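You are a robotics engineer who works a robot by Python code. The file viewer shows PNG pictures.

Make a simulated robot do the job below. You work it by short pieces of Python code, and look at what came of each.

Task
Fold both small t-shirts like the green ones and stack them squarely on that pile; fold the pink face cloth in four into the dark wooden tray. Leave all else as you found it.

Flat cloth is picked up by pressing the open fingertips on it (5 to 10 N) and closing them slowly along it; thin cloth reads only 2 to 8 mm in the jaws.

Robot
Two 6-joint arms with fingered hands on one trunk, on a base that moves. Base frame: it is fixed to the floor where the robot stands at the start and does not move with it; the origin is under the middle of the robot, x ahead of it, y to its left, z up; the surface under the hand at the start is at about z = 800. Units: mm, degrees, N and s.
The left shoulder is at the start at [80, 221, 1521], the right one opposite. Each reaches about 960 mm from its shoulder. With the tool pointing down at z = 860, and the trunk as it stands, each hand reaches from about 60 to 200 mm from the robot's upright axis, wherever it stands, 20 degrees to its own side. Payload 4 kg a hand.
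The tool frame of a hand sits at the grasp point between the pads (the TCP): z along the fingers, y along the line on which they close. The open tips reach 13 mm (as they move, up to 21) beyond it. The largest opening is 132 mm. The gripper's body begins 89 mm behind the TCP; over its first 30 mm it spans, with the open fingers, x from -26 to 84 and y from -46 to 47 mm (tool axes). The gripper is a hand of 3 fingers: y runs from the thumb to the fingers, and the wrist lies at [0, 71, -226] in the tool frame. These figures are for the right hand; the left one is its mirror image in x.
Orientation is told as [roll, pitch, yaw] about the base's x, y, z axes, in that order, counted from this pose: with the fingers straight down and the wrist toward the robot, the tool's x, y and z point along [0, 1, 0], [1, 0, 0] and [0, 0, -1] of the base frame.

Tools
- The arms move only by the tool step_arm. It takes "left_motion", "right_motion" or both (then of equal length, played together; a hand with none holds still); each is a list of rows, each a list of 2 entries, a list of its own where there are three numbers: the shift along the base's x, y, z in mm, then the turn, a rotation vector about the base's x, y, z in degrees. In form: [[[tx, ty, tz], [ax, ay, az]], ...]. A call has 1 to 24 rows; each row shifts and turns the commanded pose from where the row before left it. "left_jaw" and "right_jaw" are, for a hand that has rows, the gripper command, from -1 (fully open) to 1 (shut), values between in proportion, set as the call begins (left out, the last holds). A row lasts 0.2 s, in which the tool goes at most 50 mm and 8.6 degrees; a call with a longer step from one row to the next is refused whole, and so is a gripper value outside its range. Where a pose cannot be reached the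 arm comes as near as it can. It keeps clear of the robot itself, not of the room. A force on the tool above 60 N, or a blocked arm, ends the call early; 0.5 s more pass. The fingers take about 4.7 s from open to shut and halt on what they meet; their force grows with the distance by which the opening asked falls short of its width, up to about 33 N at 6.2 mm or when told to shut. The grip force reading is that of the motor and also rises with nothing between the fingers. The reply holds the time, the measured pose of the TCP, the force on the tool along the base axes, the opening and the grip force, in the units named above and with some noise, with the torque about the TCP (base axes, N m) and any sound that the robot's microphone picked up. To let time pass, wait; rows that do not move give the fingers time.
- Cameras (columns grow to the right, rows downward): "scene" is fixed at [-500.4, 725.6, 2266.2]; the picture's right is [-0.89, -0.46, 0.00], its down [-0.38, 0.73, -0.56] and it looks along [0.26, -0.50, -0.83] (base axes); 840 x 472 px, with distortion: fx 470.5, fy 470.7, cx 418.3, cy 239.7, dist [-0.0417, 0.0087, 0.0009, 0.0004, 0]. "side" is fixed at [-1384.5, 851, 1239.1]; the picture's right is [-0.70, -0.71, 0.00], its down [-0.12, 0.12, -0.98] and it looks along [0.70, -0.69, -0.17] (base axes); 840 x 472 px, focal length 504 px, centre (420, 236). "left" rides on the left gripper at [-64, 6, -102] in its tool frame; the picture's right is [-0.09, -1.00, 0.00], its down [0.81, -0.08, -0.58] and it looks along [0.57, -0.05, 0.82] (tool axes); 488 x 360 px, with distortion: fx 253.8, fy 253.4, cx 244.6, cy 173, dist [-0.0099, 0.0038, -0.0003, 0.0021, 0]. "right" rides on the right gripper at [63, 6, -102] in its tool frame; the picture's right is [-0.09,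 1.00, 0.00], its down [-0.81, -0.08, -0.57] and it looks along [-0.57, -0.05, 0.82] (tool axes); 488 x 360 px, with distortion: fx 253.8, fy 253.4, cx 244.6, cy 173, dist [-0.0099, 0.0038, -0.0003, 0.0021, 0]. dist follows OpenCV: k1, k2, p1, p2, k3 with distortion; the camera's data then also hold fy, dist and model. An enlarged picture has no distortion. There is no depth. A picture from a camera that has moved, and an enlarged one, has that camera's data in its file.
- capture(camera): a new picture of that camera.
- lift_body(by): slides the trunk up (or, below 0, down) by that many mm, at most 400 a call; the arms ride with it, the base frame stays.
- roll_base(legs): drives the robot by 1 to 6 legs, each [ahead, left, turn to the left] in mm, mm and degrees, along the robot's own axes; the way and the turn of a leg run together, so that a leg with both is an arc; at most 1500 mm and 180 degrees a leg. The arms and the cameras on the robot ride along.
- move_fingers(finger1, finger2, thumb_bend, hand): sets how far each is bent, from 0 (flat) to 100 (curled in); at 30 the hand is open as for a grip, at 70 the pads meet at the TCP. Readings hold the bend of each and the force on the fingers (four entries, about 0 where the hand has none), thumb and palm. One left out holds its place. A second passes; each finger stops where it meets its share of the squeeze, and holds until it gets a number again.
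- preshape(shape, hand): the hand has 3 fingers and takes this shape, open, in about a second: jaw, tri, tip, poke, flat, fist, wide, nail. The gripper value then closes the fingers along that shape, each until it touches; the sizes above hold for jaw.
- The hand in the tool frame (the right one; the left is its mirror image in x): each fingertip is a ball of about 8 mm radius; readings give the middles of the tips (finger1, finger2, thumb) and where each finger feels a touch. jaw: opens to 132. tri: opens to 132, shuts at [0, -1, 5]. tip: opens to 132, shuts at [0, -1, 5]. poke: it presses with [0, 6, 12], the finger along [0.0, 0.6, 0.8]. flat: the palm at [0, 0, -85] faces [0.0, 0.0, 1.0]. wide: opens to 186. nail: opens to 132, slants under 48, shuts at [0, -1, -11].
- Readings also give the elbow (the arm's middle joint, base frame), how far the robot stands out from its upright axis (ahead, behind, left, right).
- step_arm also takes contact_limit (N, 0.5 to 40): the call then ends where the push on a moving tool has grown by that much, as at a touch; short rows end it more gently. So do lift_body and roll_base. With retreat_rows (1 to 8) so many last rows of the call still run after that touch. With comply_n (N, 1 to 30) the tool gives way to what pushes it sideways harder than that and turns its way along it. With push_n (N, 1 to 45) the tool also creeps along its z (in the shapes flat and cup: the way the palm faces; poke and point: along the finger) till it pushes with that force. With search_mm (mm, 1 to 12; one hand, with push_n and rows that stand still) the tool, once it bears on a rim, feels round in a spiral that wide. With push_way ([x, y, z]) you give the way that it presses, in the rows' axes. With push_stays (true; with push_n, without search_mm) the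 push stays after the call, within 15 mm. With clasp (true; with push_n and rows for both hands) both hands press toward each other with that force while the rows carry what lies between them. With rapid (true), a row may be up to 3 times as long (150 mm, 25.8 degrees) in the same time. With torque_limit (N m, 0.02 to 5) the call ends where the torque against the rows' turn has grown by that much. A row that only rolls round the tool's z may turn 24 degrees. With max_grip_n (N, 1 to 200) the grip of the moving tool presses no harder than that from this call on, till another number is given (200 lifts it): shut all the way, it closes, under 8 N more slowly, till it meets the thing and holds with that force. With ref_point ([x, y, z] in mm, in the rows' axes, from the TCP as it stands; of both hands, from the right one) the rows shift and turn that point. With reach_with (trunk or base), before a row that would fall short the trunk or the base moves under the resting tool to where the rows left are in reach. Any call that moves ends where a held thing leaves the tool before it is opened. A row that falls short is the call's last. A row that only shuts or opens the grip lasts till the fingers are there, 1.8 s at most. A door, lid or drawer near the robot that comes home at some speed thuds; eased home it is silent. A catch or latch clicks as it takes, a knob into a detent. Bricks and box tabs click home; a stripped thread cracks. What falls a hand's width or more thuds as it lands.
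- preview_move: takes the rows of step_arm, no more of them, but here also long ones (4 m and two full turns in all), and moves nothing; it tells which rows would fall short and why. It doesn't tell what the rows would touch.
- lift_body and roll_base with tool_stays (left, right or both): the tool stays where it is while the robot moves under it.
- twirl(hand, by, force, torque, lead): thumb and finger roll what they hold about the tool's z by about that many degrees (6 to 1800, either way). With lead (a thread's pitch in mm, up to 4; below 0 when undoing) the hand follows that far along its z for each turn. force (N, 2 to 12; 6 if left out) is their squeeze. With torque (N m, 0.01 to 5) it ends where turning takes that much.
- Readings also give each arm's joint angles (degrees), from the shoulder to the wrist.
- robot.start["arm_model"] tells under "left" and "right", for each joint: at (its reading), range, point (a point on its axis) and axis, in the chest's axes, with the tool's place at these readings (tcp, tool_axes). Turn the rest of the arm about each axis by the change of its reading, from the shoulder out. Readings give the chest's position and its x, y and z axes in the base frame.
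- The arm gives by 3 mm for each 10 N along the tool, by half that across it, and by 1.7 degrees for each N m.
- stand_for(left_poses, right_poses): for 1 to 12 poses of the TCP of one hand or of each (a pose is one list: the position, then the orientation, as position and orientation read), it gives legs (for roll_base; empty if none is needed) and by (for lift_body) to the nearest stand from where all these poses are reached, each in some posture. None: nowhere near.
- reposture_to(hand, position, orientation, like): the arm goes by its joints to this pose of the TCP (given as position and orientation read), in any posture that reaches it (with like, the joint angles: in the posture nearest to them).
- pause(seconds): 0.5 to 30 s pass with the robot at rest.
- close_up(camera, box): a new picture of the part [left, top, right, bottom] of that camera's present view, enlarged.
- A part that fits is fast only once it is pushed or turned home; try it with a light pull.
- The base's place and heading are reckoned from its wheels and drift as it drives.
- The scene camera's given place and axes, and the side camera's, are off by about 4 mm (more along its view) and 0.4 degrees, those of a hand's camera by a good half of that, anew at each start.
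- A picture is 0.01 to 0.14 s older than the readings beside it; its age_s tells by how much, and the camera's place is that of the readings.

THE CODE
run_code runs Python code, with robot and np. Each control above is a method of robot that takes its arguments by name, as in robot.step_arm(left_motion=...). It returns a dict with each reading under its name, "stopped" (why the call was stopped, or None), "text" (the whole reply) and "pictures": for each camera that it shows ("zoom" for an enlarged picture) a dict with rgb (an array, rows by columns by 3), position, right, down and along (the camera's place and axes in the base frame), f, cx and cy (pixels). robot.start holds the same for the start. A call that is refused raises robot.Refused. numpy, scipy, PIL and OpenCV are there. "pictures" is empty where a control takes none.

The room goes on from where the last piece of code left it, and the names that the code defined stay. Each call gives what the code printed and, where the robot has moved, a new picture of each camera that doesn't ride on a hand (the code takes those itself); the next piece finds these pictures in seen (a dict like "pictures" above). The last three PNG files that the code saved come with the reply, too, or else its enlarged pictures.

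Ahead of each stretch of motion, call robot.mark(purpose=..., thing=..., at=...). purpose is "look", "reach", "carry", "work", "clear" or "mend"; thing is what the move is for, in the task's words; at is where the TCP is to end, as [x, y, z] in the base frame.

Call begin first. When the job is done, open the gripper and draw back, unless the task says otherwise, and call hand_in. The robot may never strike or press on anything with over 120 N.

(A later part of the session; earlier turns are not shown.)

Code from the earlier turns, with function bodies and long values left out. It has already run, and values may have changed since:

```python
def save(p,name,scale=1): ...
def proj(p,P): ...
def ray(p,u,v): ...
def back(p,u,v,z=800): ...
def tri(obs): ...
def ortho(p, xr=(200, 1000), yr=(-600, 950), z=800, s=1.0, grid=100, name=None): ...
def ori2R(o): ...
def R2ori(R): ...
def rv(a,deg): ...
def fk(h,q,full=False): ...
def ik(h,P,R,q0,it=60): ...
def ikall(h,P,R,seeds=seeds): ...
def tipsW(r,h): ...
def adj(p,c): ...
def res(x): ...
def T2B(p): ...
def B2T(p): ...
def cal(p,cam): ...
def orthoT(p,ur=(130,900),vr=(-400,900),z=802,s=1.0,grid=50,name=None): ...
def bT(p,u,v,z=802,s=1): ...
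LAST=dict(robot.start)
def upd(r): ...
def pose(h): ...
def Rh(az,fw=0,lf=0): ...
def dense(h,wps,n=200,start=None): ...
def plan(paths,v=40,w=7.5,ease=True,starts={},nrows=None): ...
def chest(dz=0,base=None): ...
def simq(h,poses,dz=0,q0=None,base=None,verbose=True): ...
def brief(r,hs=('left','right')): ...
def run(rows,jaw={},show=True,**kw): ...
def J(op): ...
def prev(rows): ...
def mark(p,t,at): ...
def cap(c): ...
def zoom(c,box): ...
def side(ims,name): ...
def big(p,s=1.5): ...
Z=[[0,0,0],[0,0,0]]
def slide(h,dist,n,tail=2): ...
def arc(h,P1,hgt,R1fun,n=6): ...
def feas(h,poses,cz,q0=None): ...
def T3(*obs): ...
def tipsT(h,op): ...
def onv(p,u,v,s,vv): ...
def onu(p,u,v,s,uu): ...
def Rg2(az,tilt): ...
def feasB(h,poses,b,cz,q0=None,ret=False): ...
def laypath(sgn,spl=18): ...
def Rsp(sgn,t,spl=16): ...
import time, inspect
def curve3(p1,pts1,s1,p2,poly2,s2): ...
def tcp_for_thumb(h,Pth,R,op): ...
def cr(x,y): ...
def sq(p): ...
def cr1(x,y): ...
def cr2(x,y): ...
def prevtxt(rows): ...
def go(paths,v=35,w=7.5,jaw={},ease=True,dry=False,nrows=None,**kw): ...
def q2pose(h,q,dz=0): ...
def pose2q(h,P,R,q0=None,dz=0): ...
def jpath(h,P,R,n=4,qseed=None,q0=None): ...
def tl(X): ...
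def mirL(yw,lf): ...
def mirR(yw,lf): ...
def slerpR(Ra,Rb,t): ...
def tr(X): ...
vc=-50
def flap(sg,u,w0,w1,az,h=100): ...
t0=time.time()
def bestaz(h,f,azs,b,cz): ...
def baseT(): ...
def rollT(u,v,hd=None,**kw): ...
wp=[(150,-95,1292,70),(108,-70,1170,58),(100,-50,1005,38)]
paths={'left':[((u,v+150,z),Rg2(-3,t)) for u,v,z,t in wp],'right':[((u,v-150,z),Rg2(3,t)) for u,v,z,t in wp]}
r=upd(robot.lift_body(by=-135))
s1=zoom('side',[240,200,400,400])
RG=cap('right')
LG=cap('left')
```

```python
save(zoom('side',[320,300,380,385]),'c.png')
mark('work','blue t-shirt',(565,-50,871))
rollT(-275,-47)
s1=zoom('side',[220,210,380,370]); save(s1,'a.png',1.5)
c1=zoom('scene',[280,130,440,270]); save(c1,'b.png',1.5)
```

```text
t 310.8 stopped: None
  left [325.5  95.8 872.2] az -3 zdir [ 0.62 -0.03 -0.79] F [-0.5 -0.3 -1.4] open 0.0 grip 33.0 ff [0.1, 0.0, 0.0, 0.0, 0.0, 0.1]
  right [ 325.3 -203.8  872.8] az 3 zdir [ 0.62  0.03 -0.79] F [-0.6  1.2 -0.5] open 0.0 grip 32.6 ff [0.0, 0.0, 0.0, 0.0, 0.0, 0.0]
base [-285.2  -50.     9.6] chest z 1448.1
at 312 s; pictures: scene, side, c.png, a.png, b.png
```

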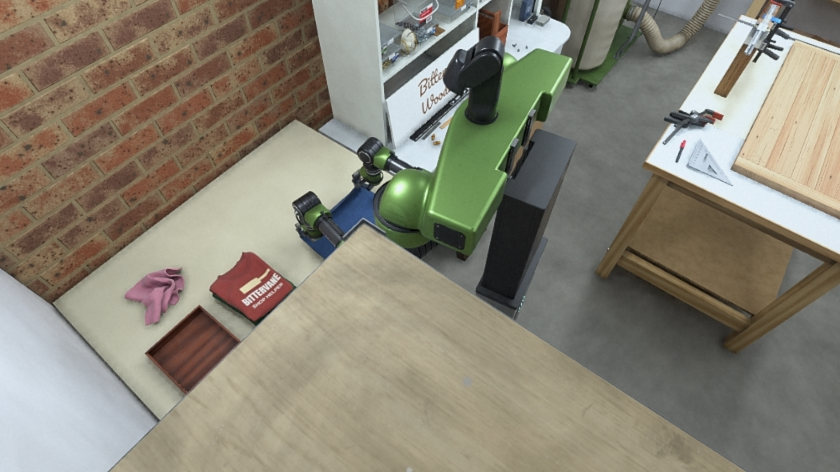

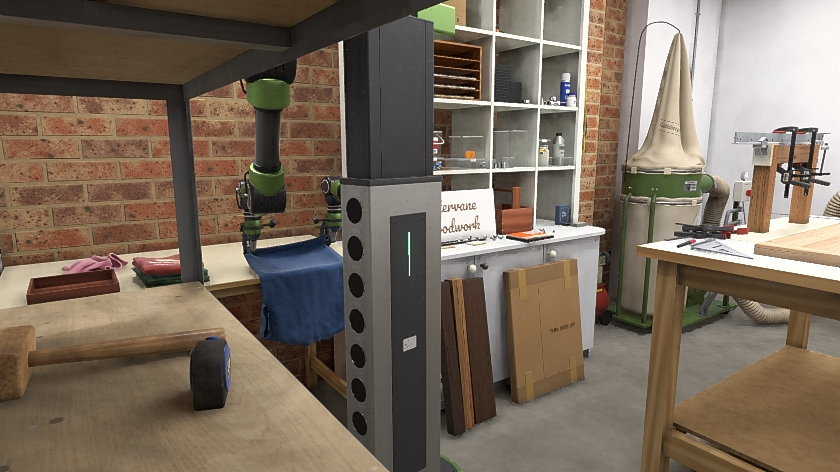

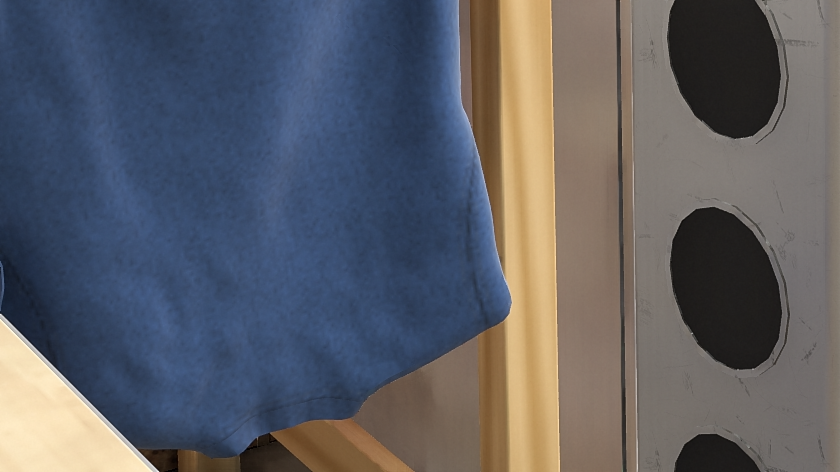

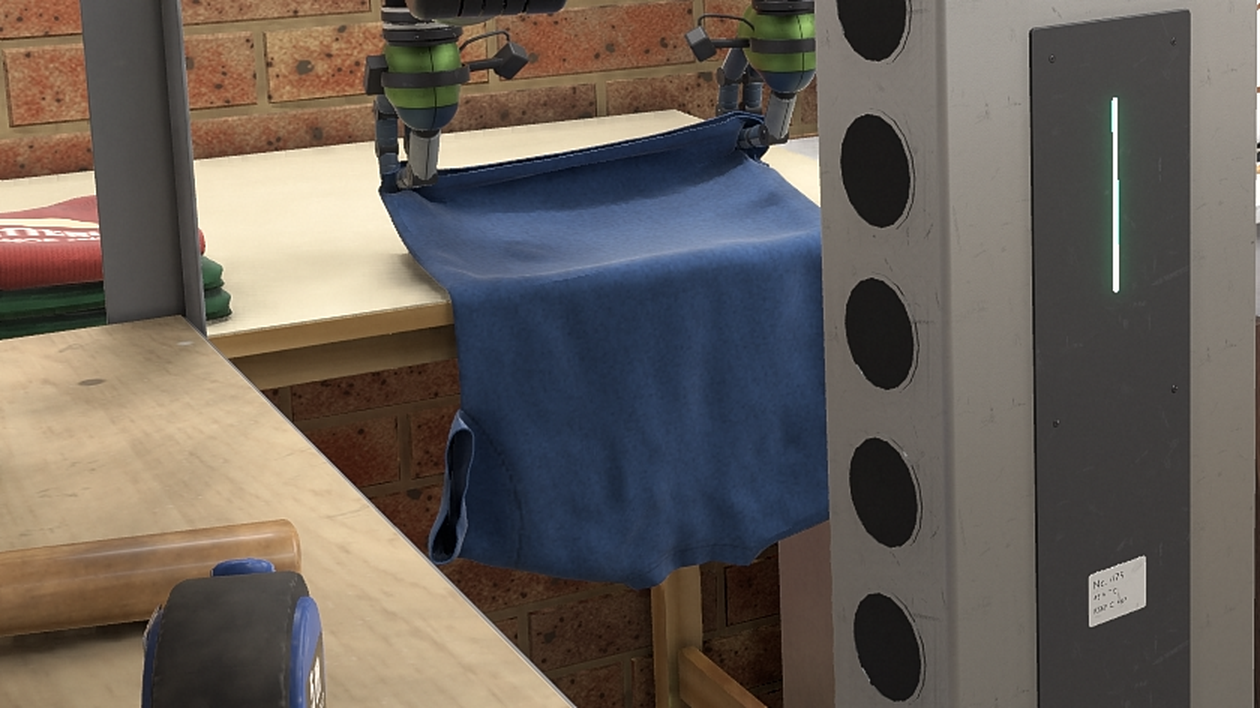

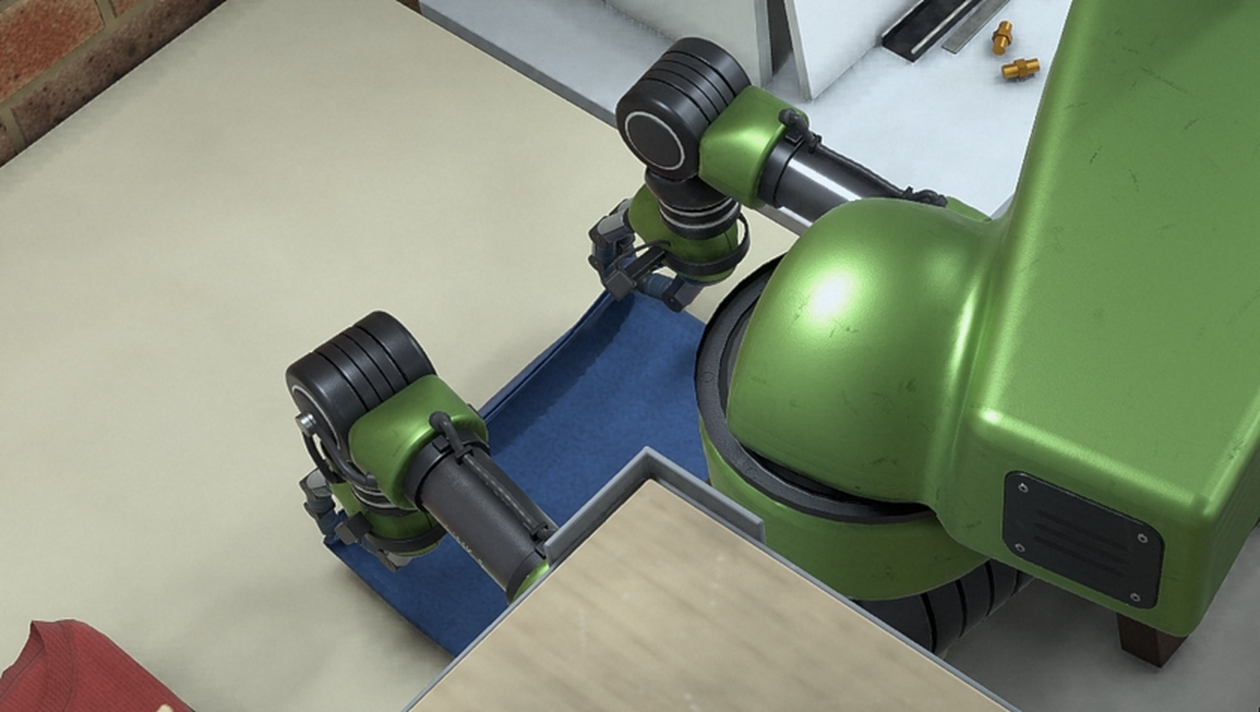

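```python
rollT(-62,-46)
s1=zoom('side',[195,215,305,300]); save(s1,'a.png',1.5)
RG=cap('right');LG=cap('left');side([big(LG,1.5),big(RG,1.5)],'b.png')
c1=zoom('scene',[230,130,410,270]); save(c1,'c.png',1.2)
```

```text
t 316.2 stopped: None
  left [554.1 103.7 870.1] az -3 zdir [ 0.61 -0.03 -0.79] F [-0.3 -0.6 -0.4] open 0.0 grip 32.7 ff [0.0, 0.1, 0.1, 0.0, 0.1, 0.0]
  right [ 555.  -195.5  870.4] az 3 zdir [ 0.61  0.03 -0.79] F [-1.2  0.4  0.3] open 0.0 grip 32.9 ff [0.1, 0.0, 0.1, 0.0, 0.1, 0.1]
base [-60.9 -40.    9.4] chest z 1448.0
at 316 s; pictures: scene, side, a.png, b.png, c.png
```

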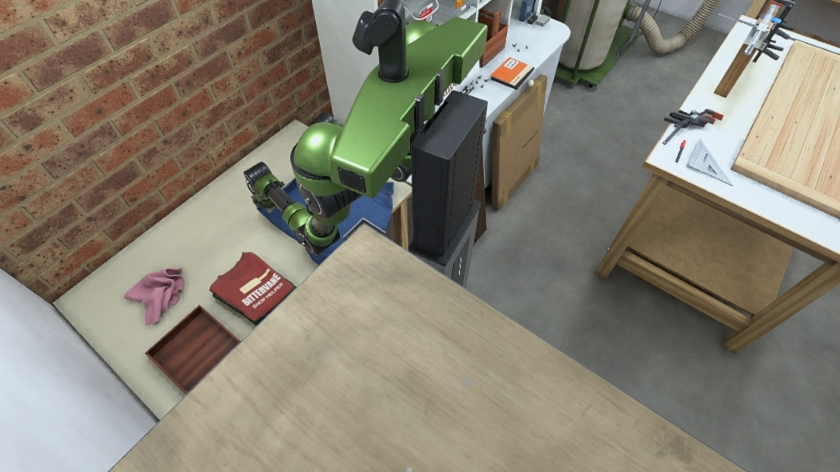

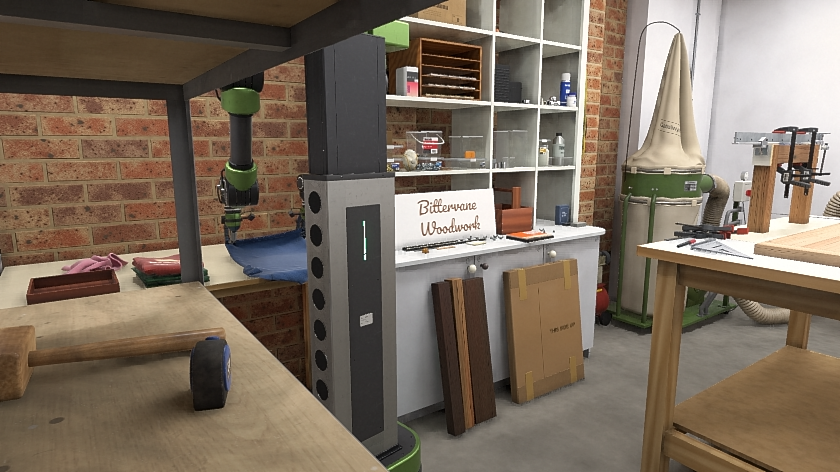

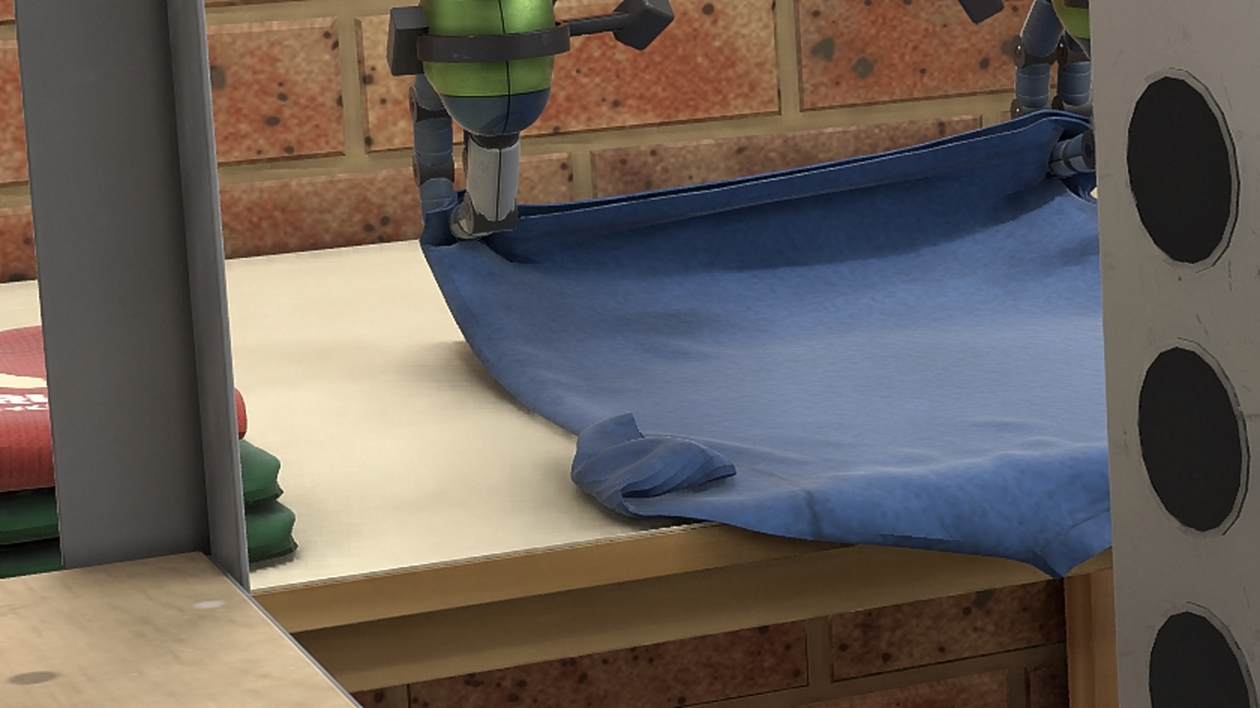

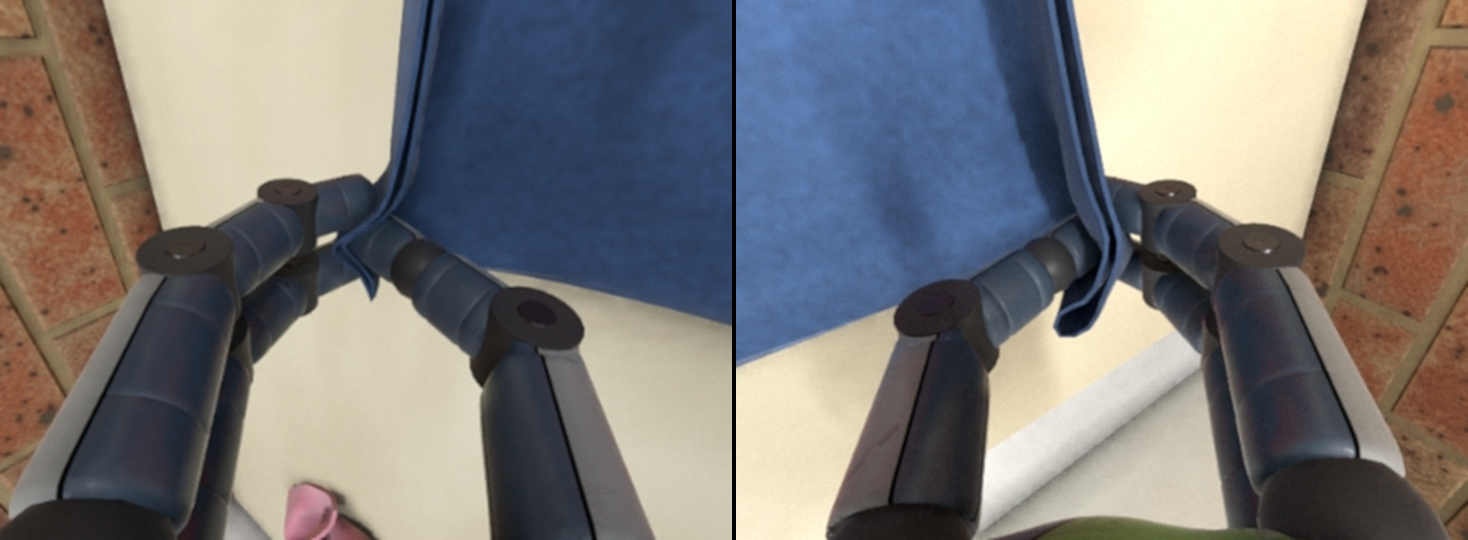

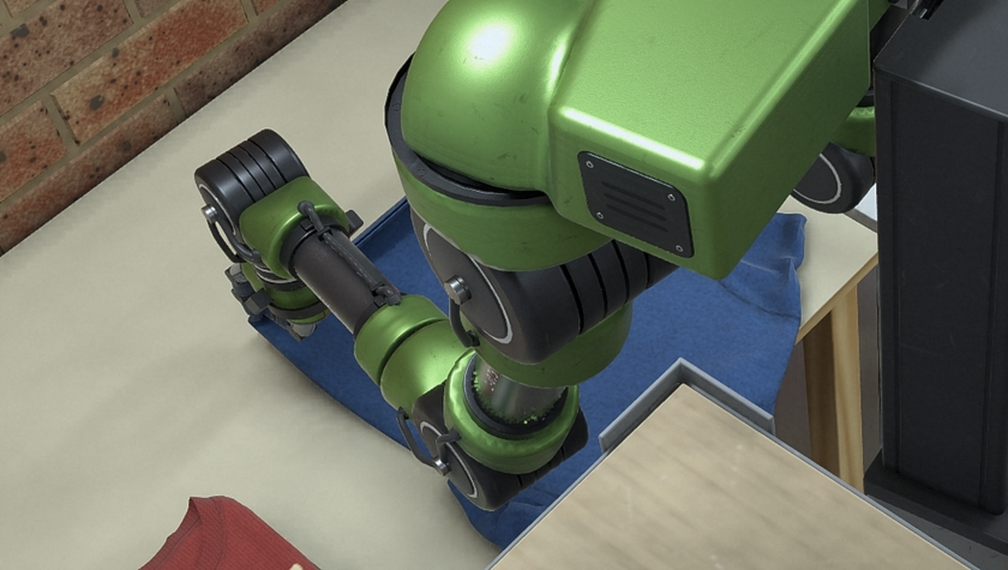

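```python
for v in (15,5,-5): print('collar tip',onv(s1,1060,577,1.5,v))
for u in (171,150,130): print('collar tip',onu(s1,1060,577,1.5,u),'seam',onu(s1,815,538,1.5,u))
c2=zoom('scene',[295,225,345,270]); s2=zoom('side',[235,255,285,290])
side([c2,s2],'a.png')
c3=zoom('scene',[355,170,415,240]); 
side([orthoT(c1,(130,640),(-360,260),z=804,s=1.5),orthoT(c3,(130,400),(-360,-130),z=804,s=2.5)],'b.png')
```

```text
collar tip [ 31.3  15.  793.1]
collar tip [ 57.7   5.  785.4]
collar tip [ 84.2  -5.  777.8]
collar tip [171.  -37.8 752.6] seam [171.  67. 786.]
collar tip [150.  -29.9 758.7] seam [150.   73.6 791.7]
collar tip [130.  -22.3 764.5] seam [130.   80.  797.1]
at 316 s; pictures: a.png, b.png
```

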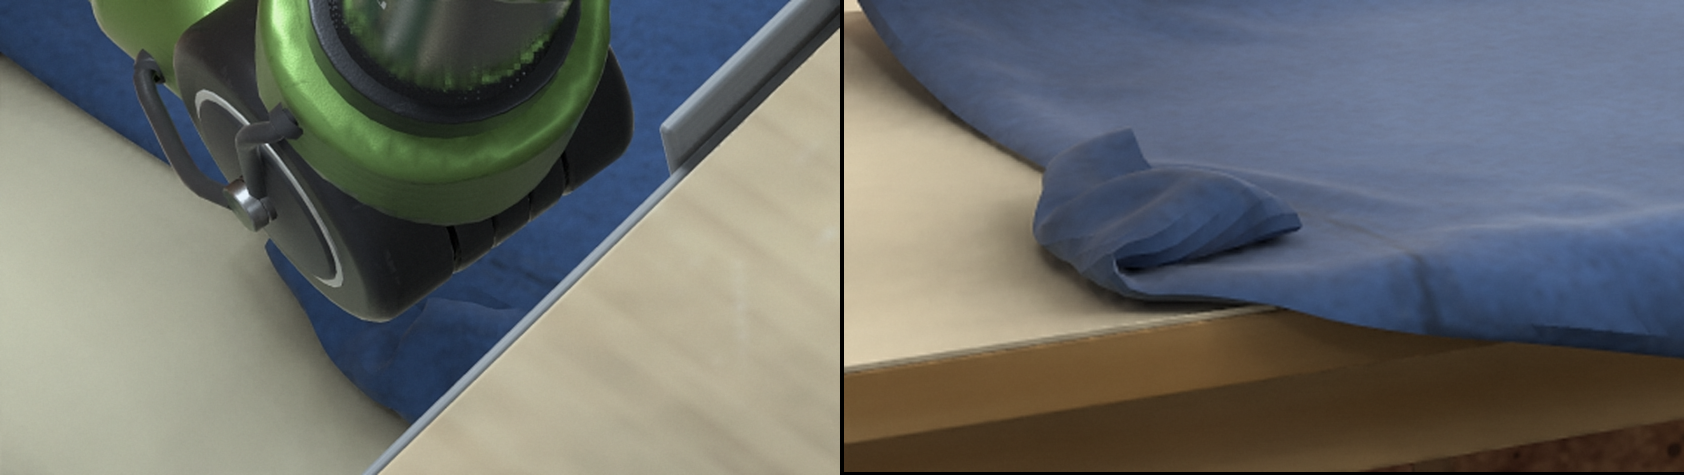

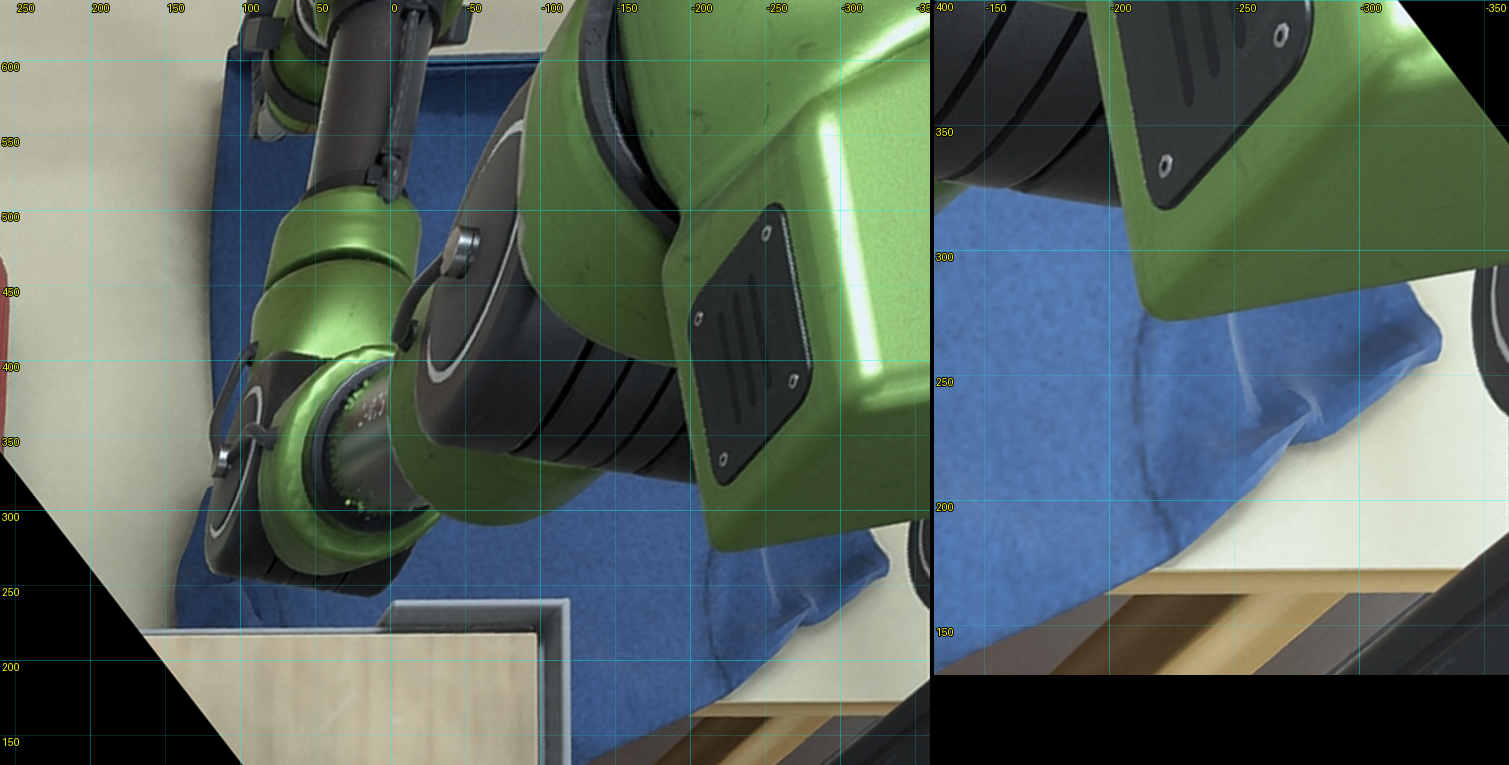

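```python
paths={'left':[((585,92,850),Rg2(-3,34)),((608,85,822),Rg2(-3,30))],'right':[((576,-208,850),Rg2(3,34)),((592,-215,822),Rg2(3,30))]}
mark('carry','blue t-shirt',(600,-65,822))
go(paths,v=14)
s1=zoom('side',[195,215,305,300]); save(s1,'a.png',1.5)
RG=cap('right');LG=cap('left');side([big(LG,1.5),big(RG,1.5)],'b.png')
c1=zoom('scene',[230,130,410,270]); orthoT(c1,(130,680),(-360,260),z=804,s=1.5,name='c.png')
for v in (-10,-20): print('collar tip',onv(s1,1060,577,1.5,v))
```

```text
left err 0.4 margins [ 88.  85.  33. 163.  19. 165.] maxstep 9 q [-19.  39.   0.  35.   1. -84.   7.] | wrist u<=556 v 87..105 elbow u>=139 v 141..160 z>=1108
right err 0.4 margins [101.  73.  56. 164.  14. 169.] maxstep 4 q [  6.  17.   0.  71.   0. -98.   1.] | wrist u<=540 v -217..-202 elbow u>=136 v -239..-239 z>=1080
t 318.2 stopped: None
  left [607.   84.2 823.2] az -3 zdir [ 0.5  -0.03 -0.86] F [-0.2 -0.   0.1] open 0.0 grip 32.6 ff [0.0, 0.0, 0.0, 0.1, 0.1, 0.0]
  right [ 590.4 -215.2  823.1] az 3 zdir [ 0.5   0.03 -0.87] F [-0.6  0.8  1. ] open 0.0 grip 32.7 ff [0.0, 0.0, 0.0, 0.0, 0.0, 0.0]
collar tip [ 97.4 -10.  773.9]
collar tip [123.9 -20.  766.3]
at 318 s; pictures: scene, side, a.png, b.png, c.png
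```

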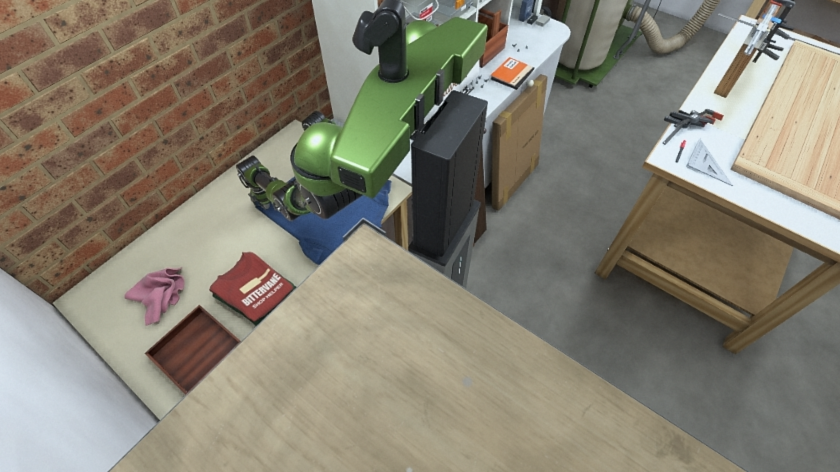

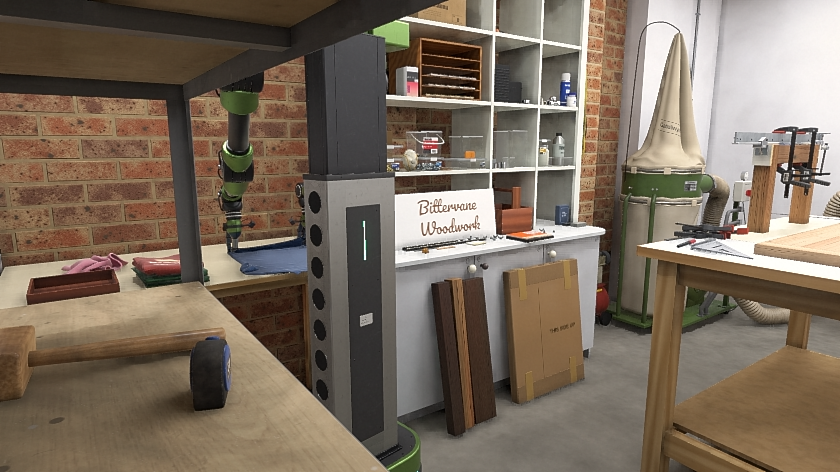

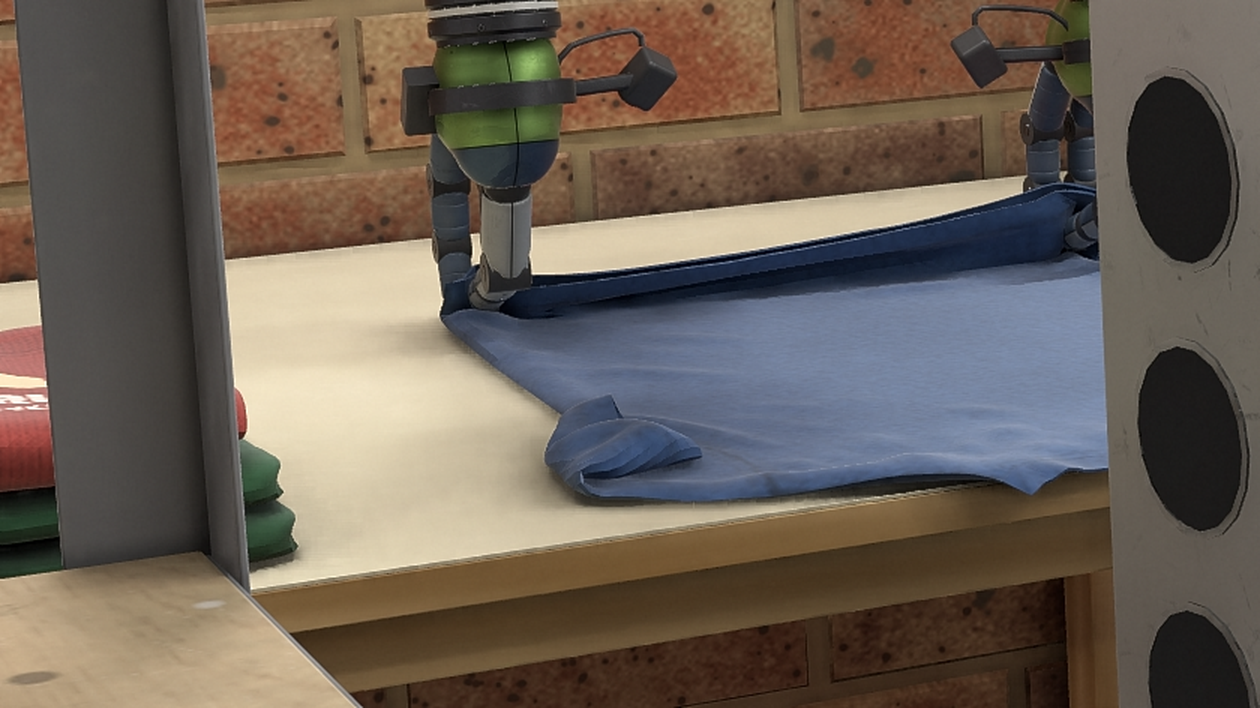

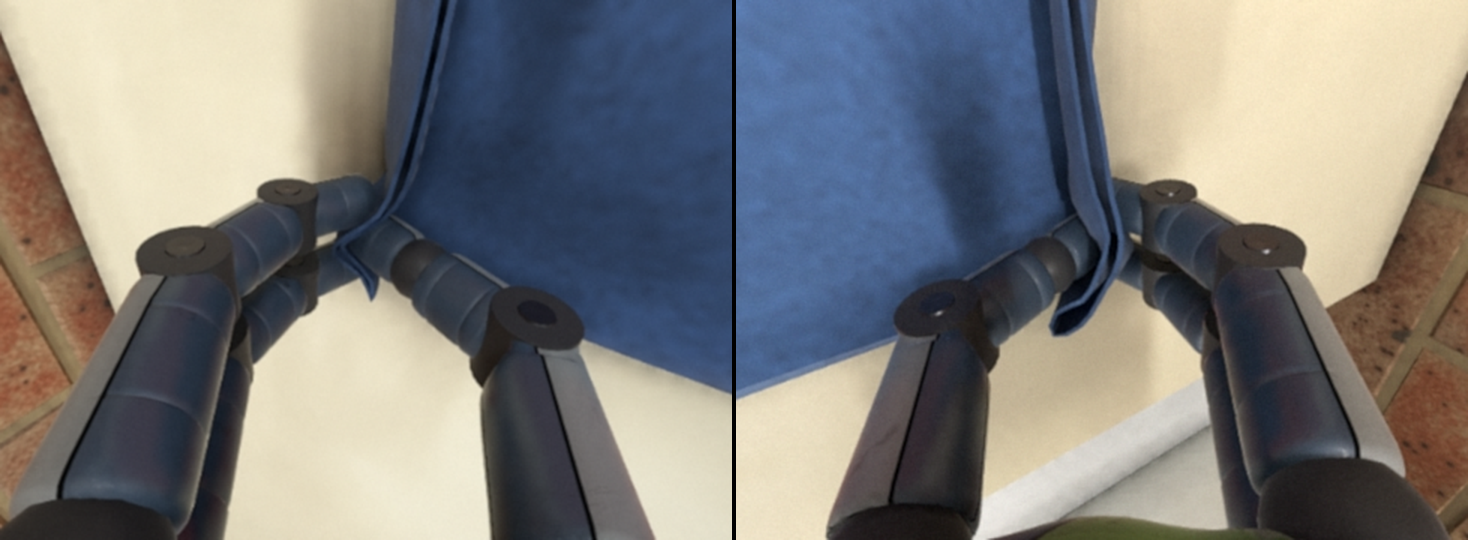

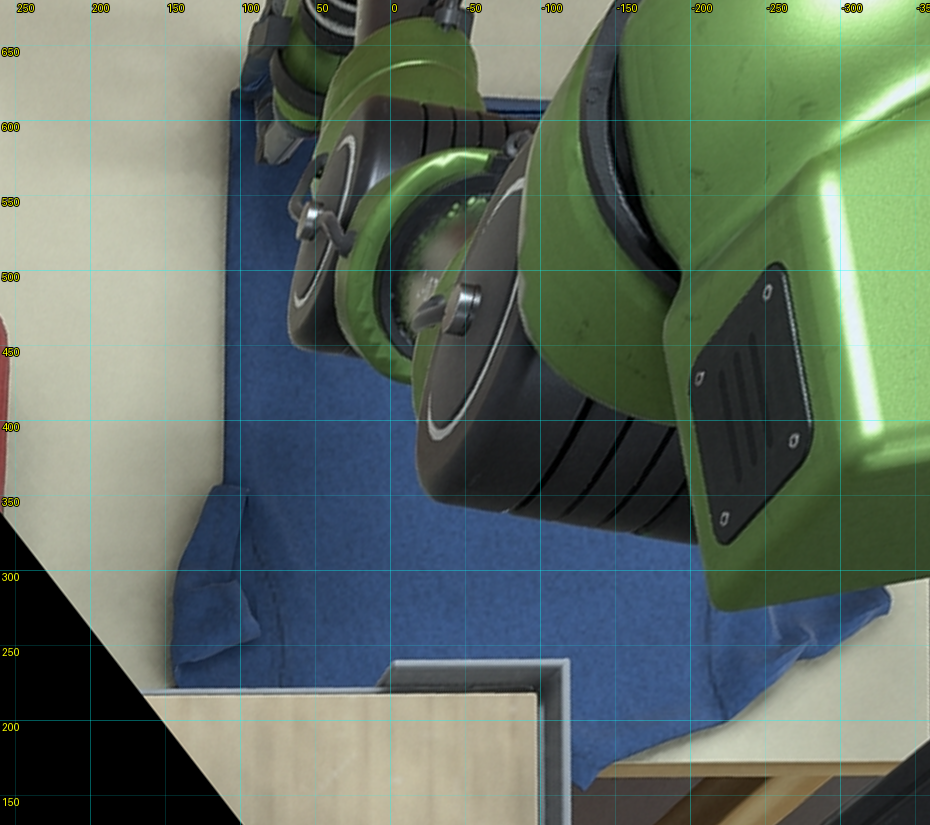

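```python
mark('clear','blue t-shirt',(645,-65,870))
up=[[0,0,2.5],[0,0,0]]
run({'left':[up]*3+[Z]*3,'right':[up]*3+[Z]*3},jaw={'left':J(28),'right':J(28)})
a=cap('left');b_=cap('right')
paths={'left':[((632,85,834),Rg2(-3,38)),((655,86,842),Rg2(-3,46)),((655,88,875),Rg2(-3,48))],'right':[((622,-214,834),Rg2(3,38)),((655,-214,840),Rg2(3,46)),((655,-212,875),Rg2(3,48))]}
go(paths,v=14)
RG=cap('right');LG=cap('left');side([big(a,1.3),big(b_,1.3)],'a.png');side([big(LG,1.5),big(RG,1.5)],'b.png')
s1=zoom('side',[195,215,305,300]); save(s1,'c.png',1.5)
```

```text
t 320.3 stopped: None
  left [606.7  84.8 830.3] az -3 zdir [ 0.5  -0.03 -0.86] F [-0.2  0.7 -0.5] open 28.9 grip 0.1 ff [0.0, 0.1, 0.0, 0.0, 0.1, 0.0]
  right [ 590.8 -215.5  830. ] az 3 zdir [ 0.5   0.03 -0.87] F [-0.4 -0.1  0.3] open 29.1 grip 0.1 ff [0.0, 0.0, 0.0, 0.1, 0.0, 0.1]
left err 0.4 margins [ 88.  87.  37. 163.  30. 165.] maxstep 4 q [-19.  31.   0.  54.  -1. -77.   7.] | wrist u<=552 v 88..94 elbow u>=202 v 142..149 z>=1147
right err 0.4 margins [101.  82.  67. 164.  17. 171.] maxstep 4 q [  6.  16.   0.  77.  -0. -85.   1.] | wrist u<=545 v -219..-217 elbow u>=191 v -240..-239 z>=1098
t 322.6 stopped: None
  left [654.5  87.7 875.2] az -3 zdir [ 0.74 -0.04 -0.67] F [-0.7 -0.1 -1.1] open 28.9 grip 0.0 ff [0.0, 0.1, 0.1, 0.1, 0.0, 0.0]
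  right [ 654.9 -211.4  874.4] az 3 zdir [ 0.74  0.04 -0.67] F [-0.1 -0.  -0.5] open 29.1 grip 0.1 ff [0.0, 0.0, 0.0, 0.0, 0.1, 0.1]
at 323 s; pictures: scene, side, a.png, b.png, c.png
```

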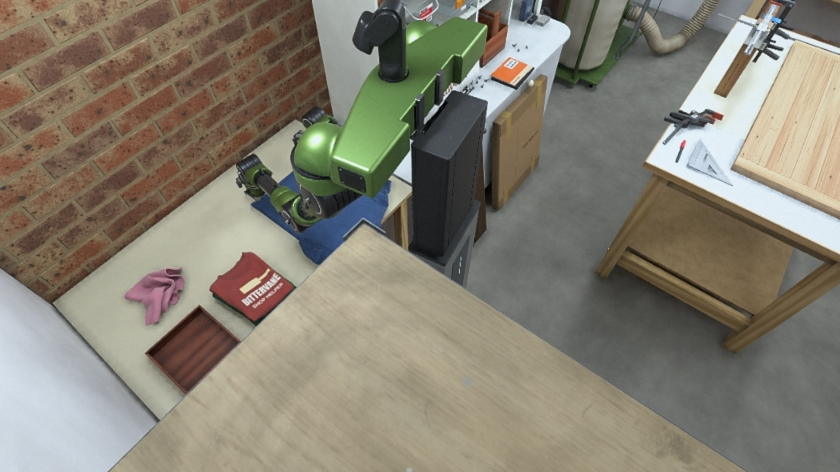

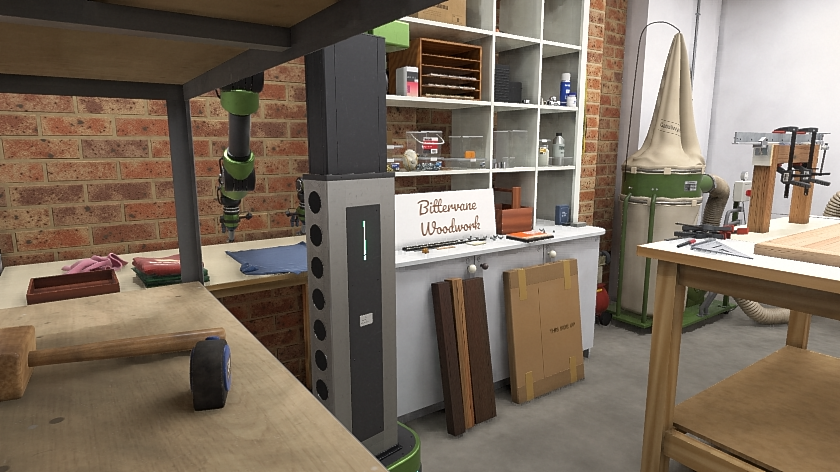

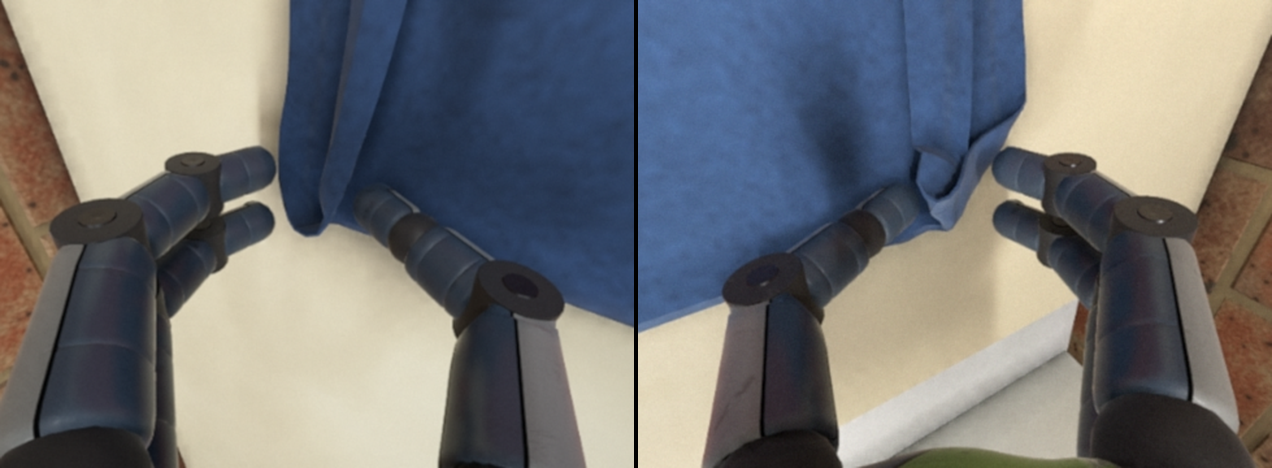

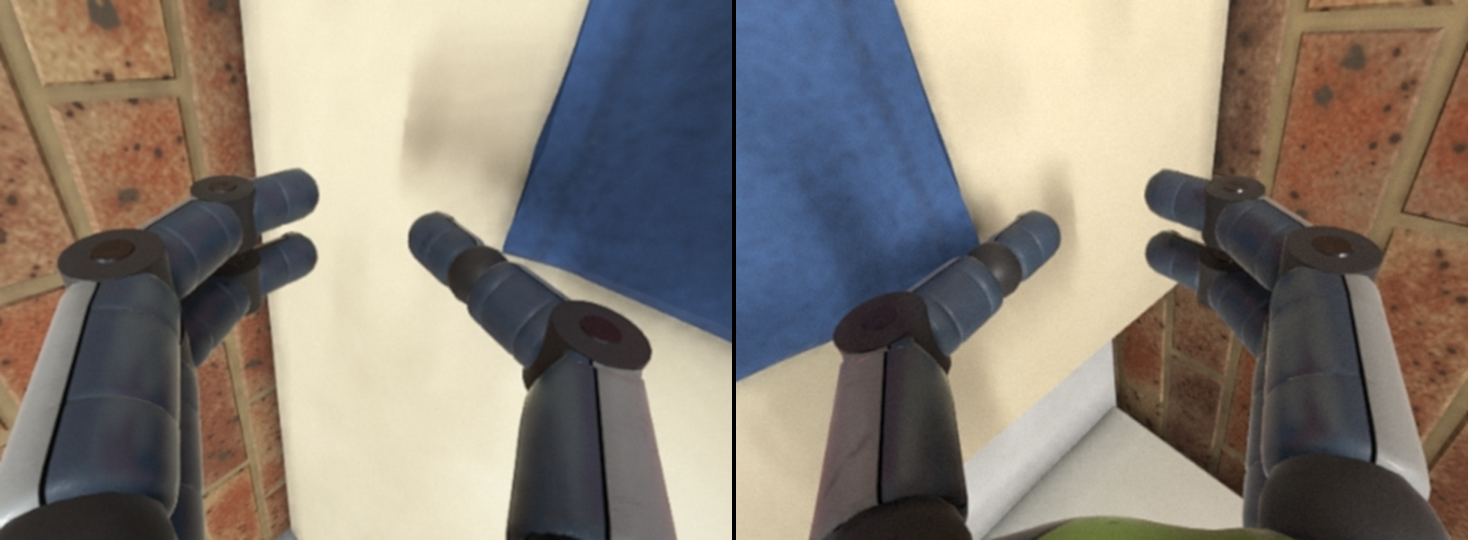

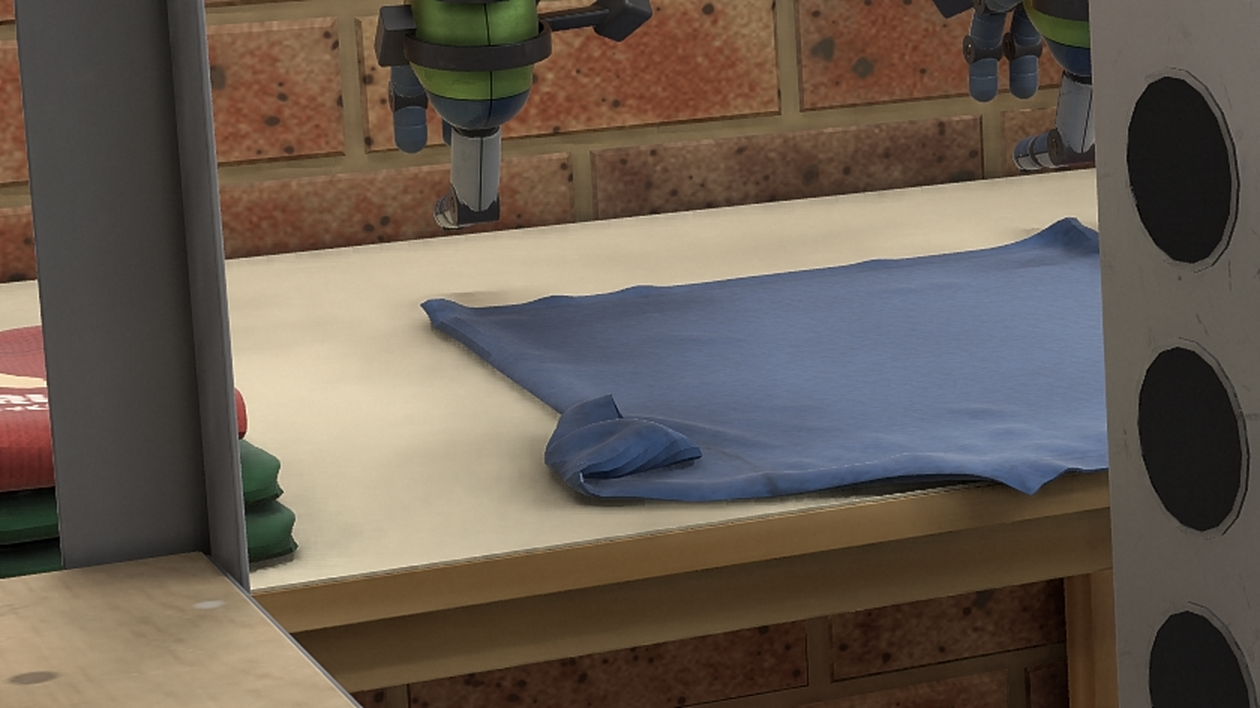

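```python
c1=zoom('scene',[230,130,410,270]); c2=zoom('scene',[240,190,280,225]); c3=zoom('scene',[290,222,340,270]); s3=zoom('side',[218,240,258,262]); s2=zoom('side',[235,255,275,282])
side([c2,s3],'a.png');side([c3,s2],'b.png')
side([orthoT(LG,(450,700),(-50,200),z=804,s=2),orthoT(RG,(450,700),(-330,-80),z=804,s=2),orthoT(c1,(130,680),(-360,200),z=804,s=1.2)],'c.png')
b=tuple(baseT())
for cz in (1380,1410,1448):
    o=[]
    for az in (70,90,110,-70,-90):
        m=feasB('left',[((595,v,z),Rh(az)) for v,z in((88,818),(30,890),(-30,825),(-70,825))],b,cz); o.append((az,None if m is None else round(m)))
    o2=[]
    for az,t in ((90,50),(70,50),(110,50),(90,35),(90,60)):
        m=feasB('right',[((270,v,z),Rg2(az,t)) for v,z in((110,835),(30,900),(-120,835),(-170,850))],b,cz); o2.append((az,t,None if m is None else round(m)))
    print(cz,o,o2)
```

```text
1380 [(70, None), (90, -8), (110, 13), (-70, None), (-90, None)] [(90, 50, 10), (70, 50, 8), (110, 50, 5), (90, 35, None), (90, 60, 11)]
1410 [(70, None), (90, None), (110, 1), (-70, None), (-90, None)] [(90, 50, 15), (70, 50, 13), (110, 50, 10), (90, 35, 0), (90, 60, 16)]
1448 [(70, None), (90, None), (110, None), (-70, None), (-90, None)] [(90, 50, 21), (70, 50, 19), (110, 50, 16), (90, 35, 7), (90, 60, 22)]
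at 323 s; pictures: a.png, b.png, c.png
```

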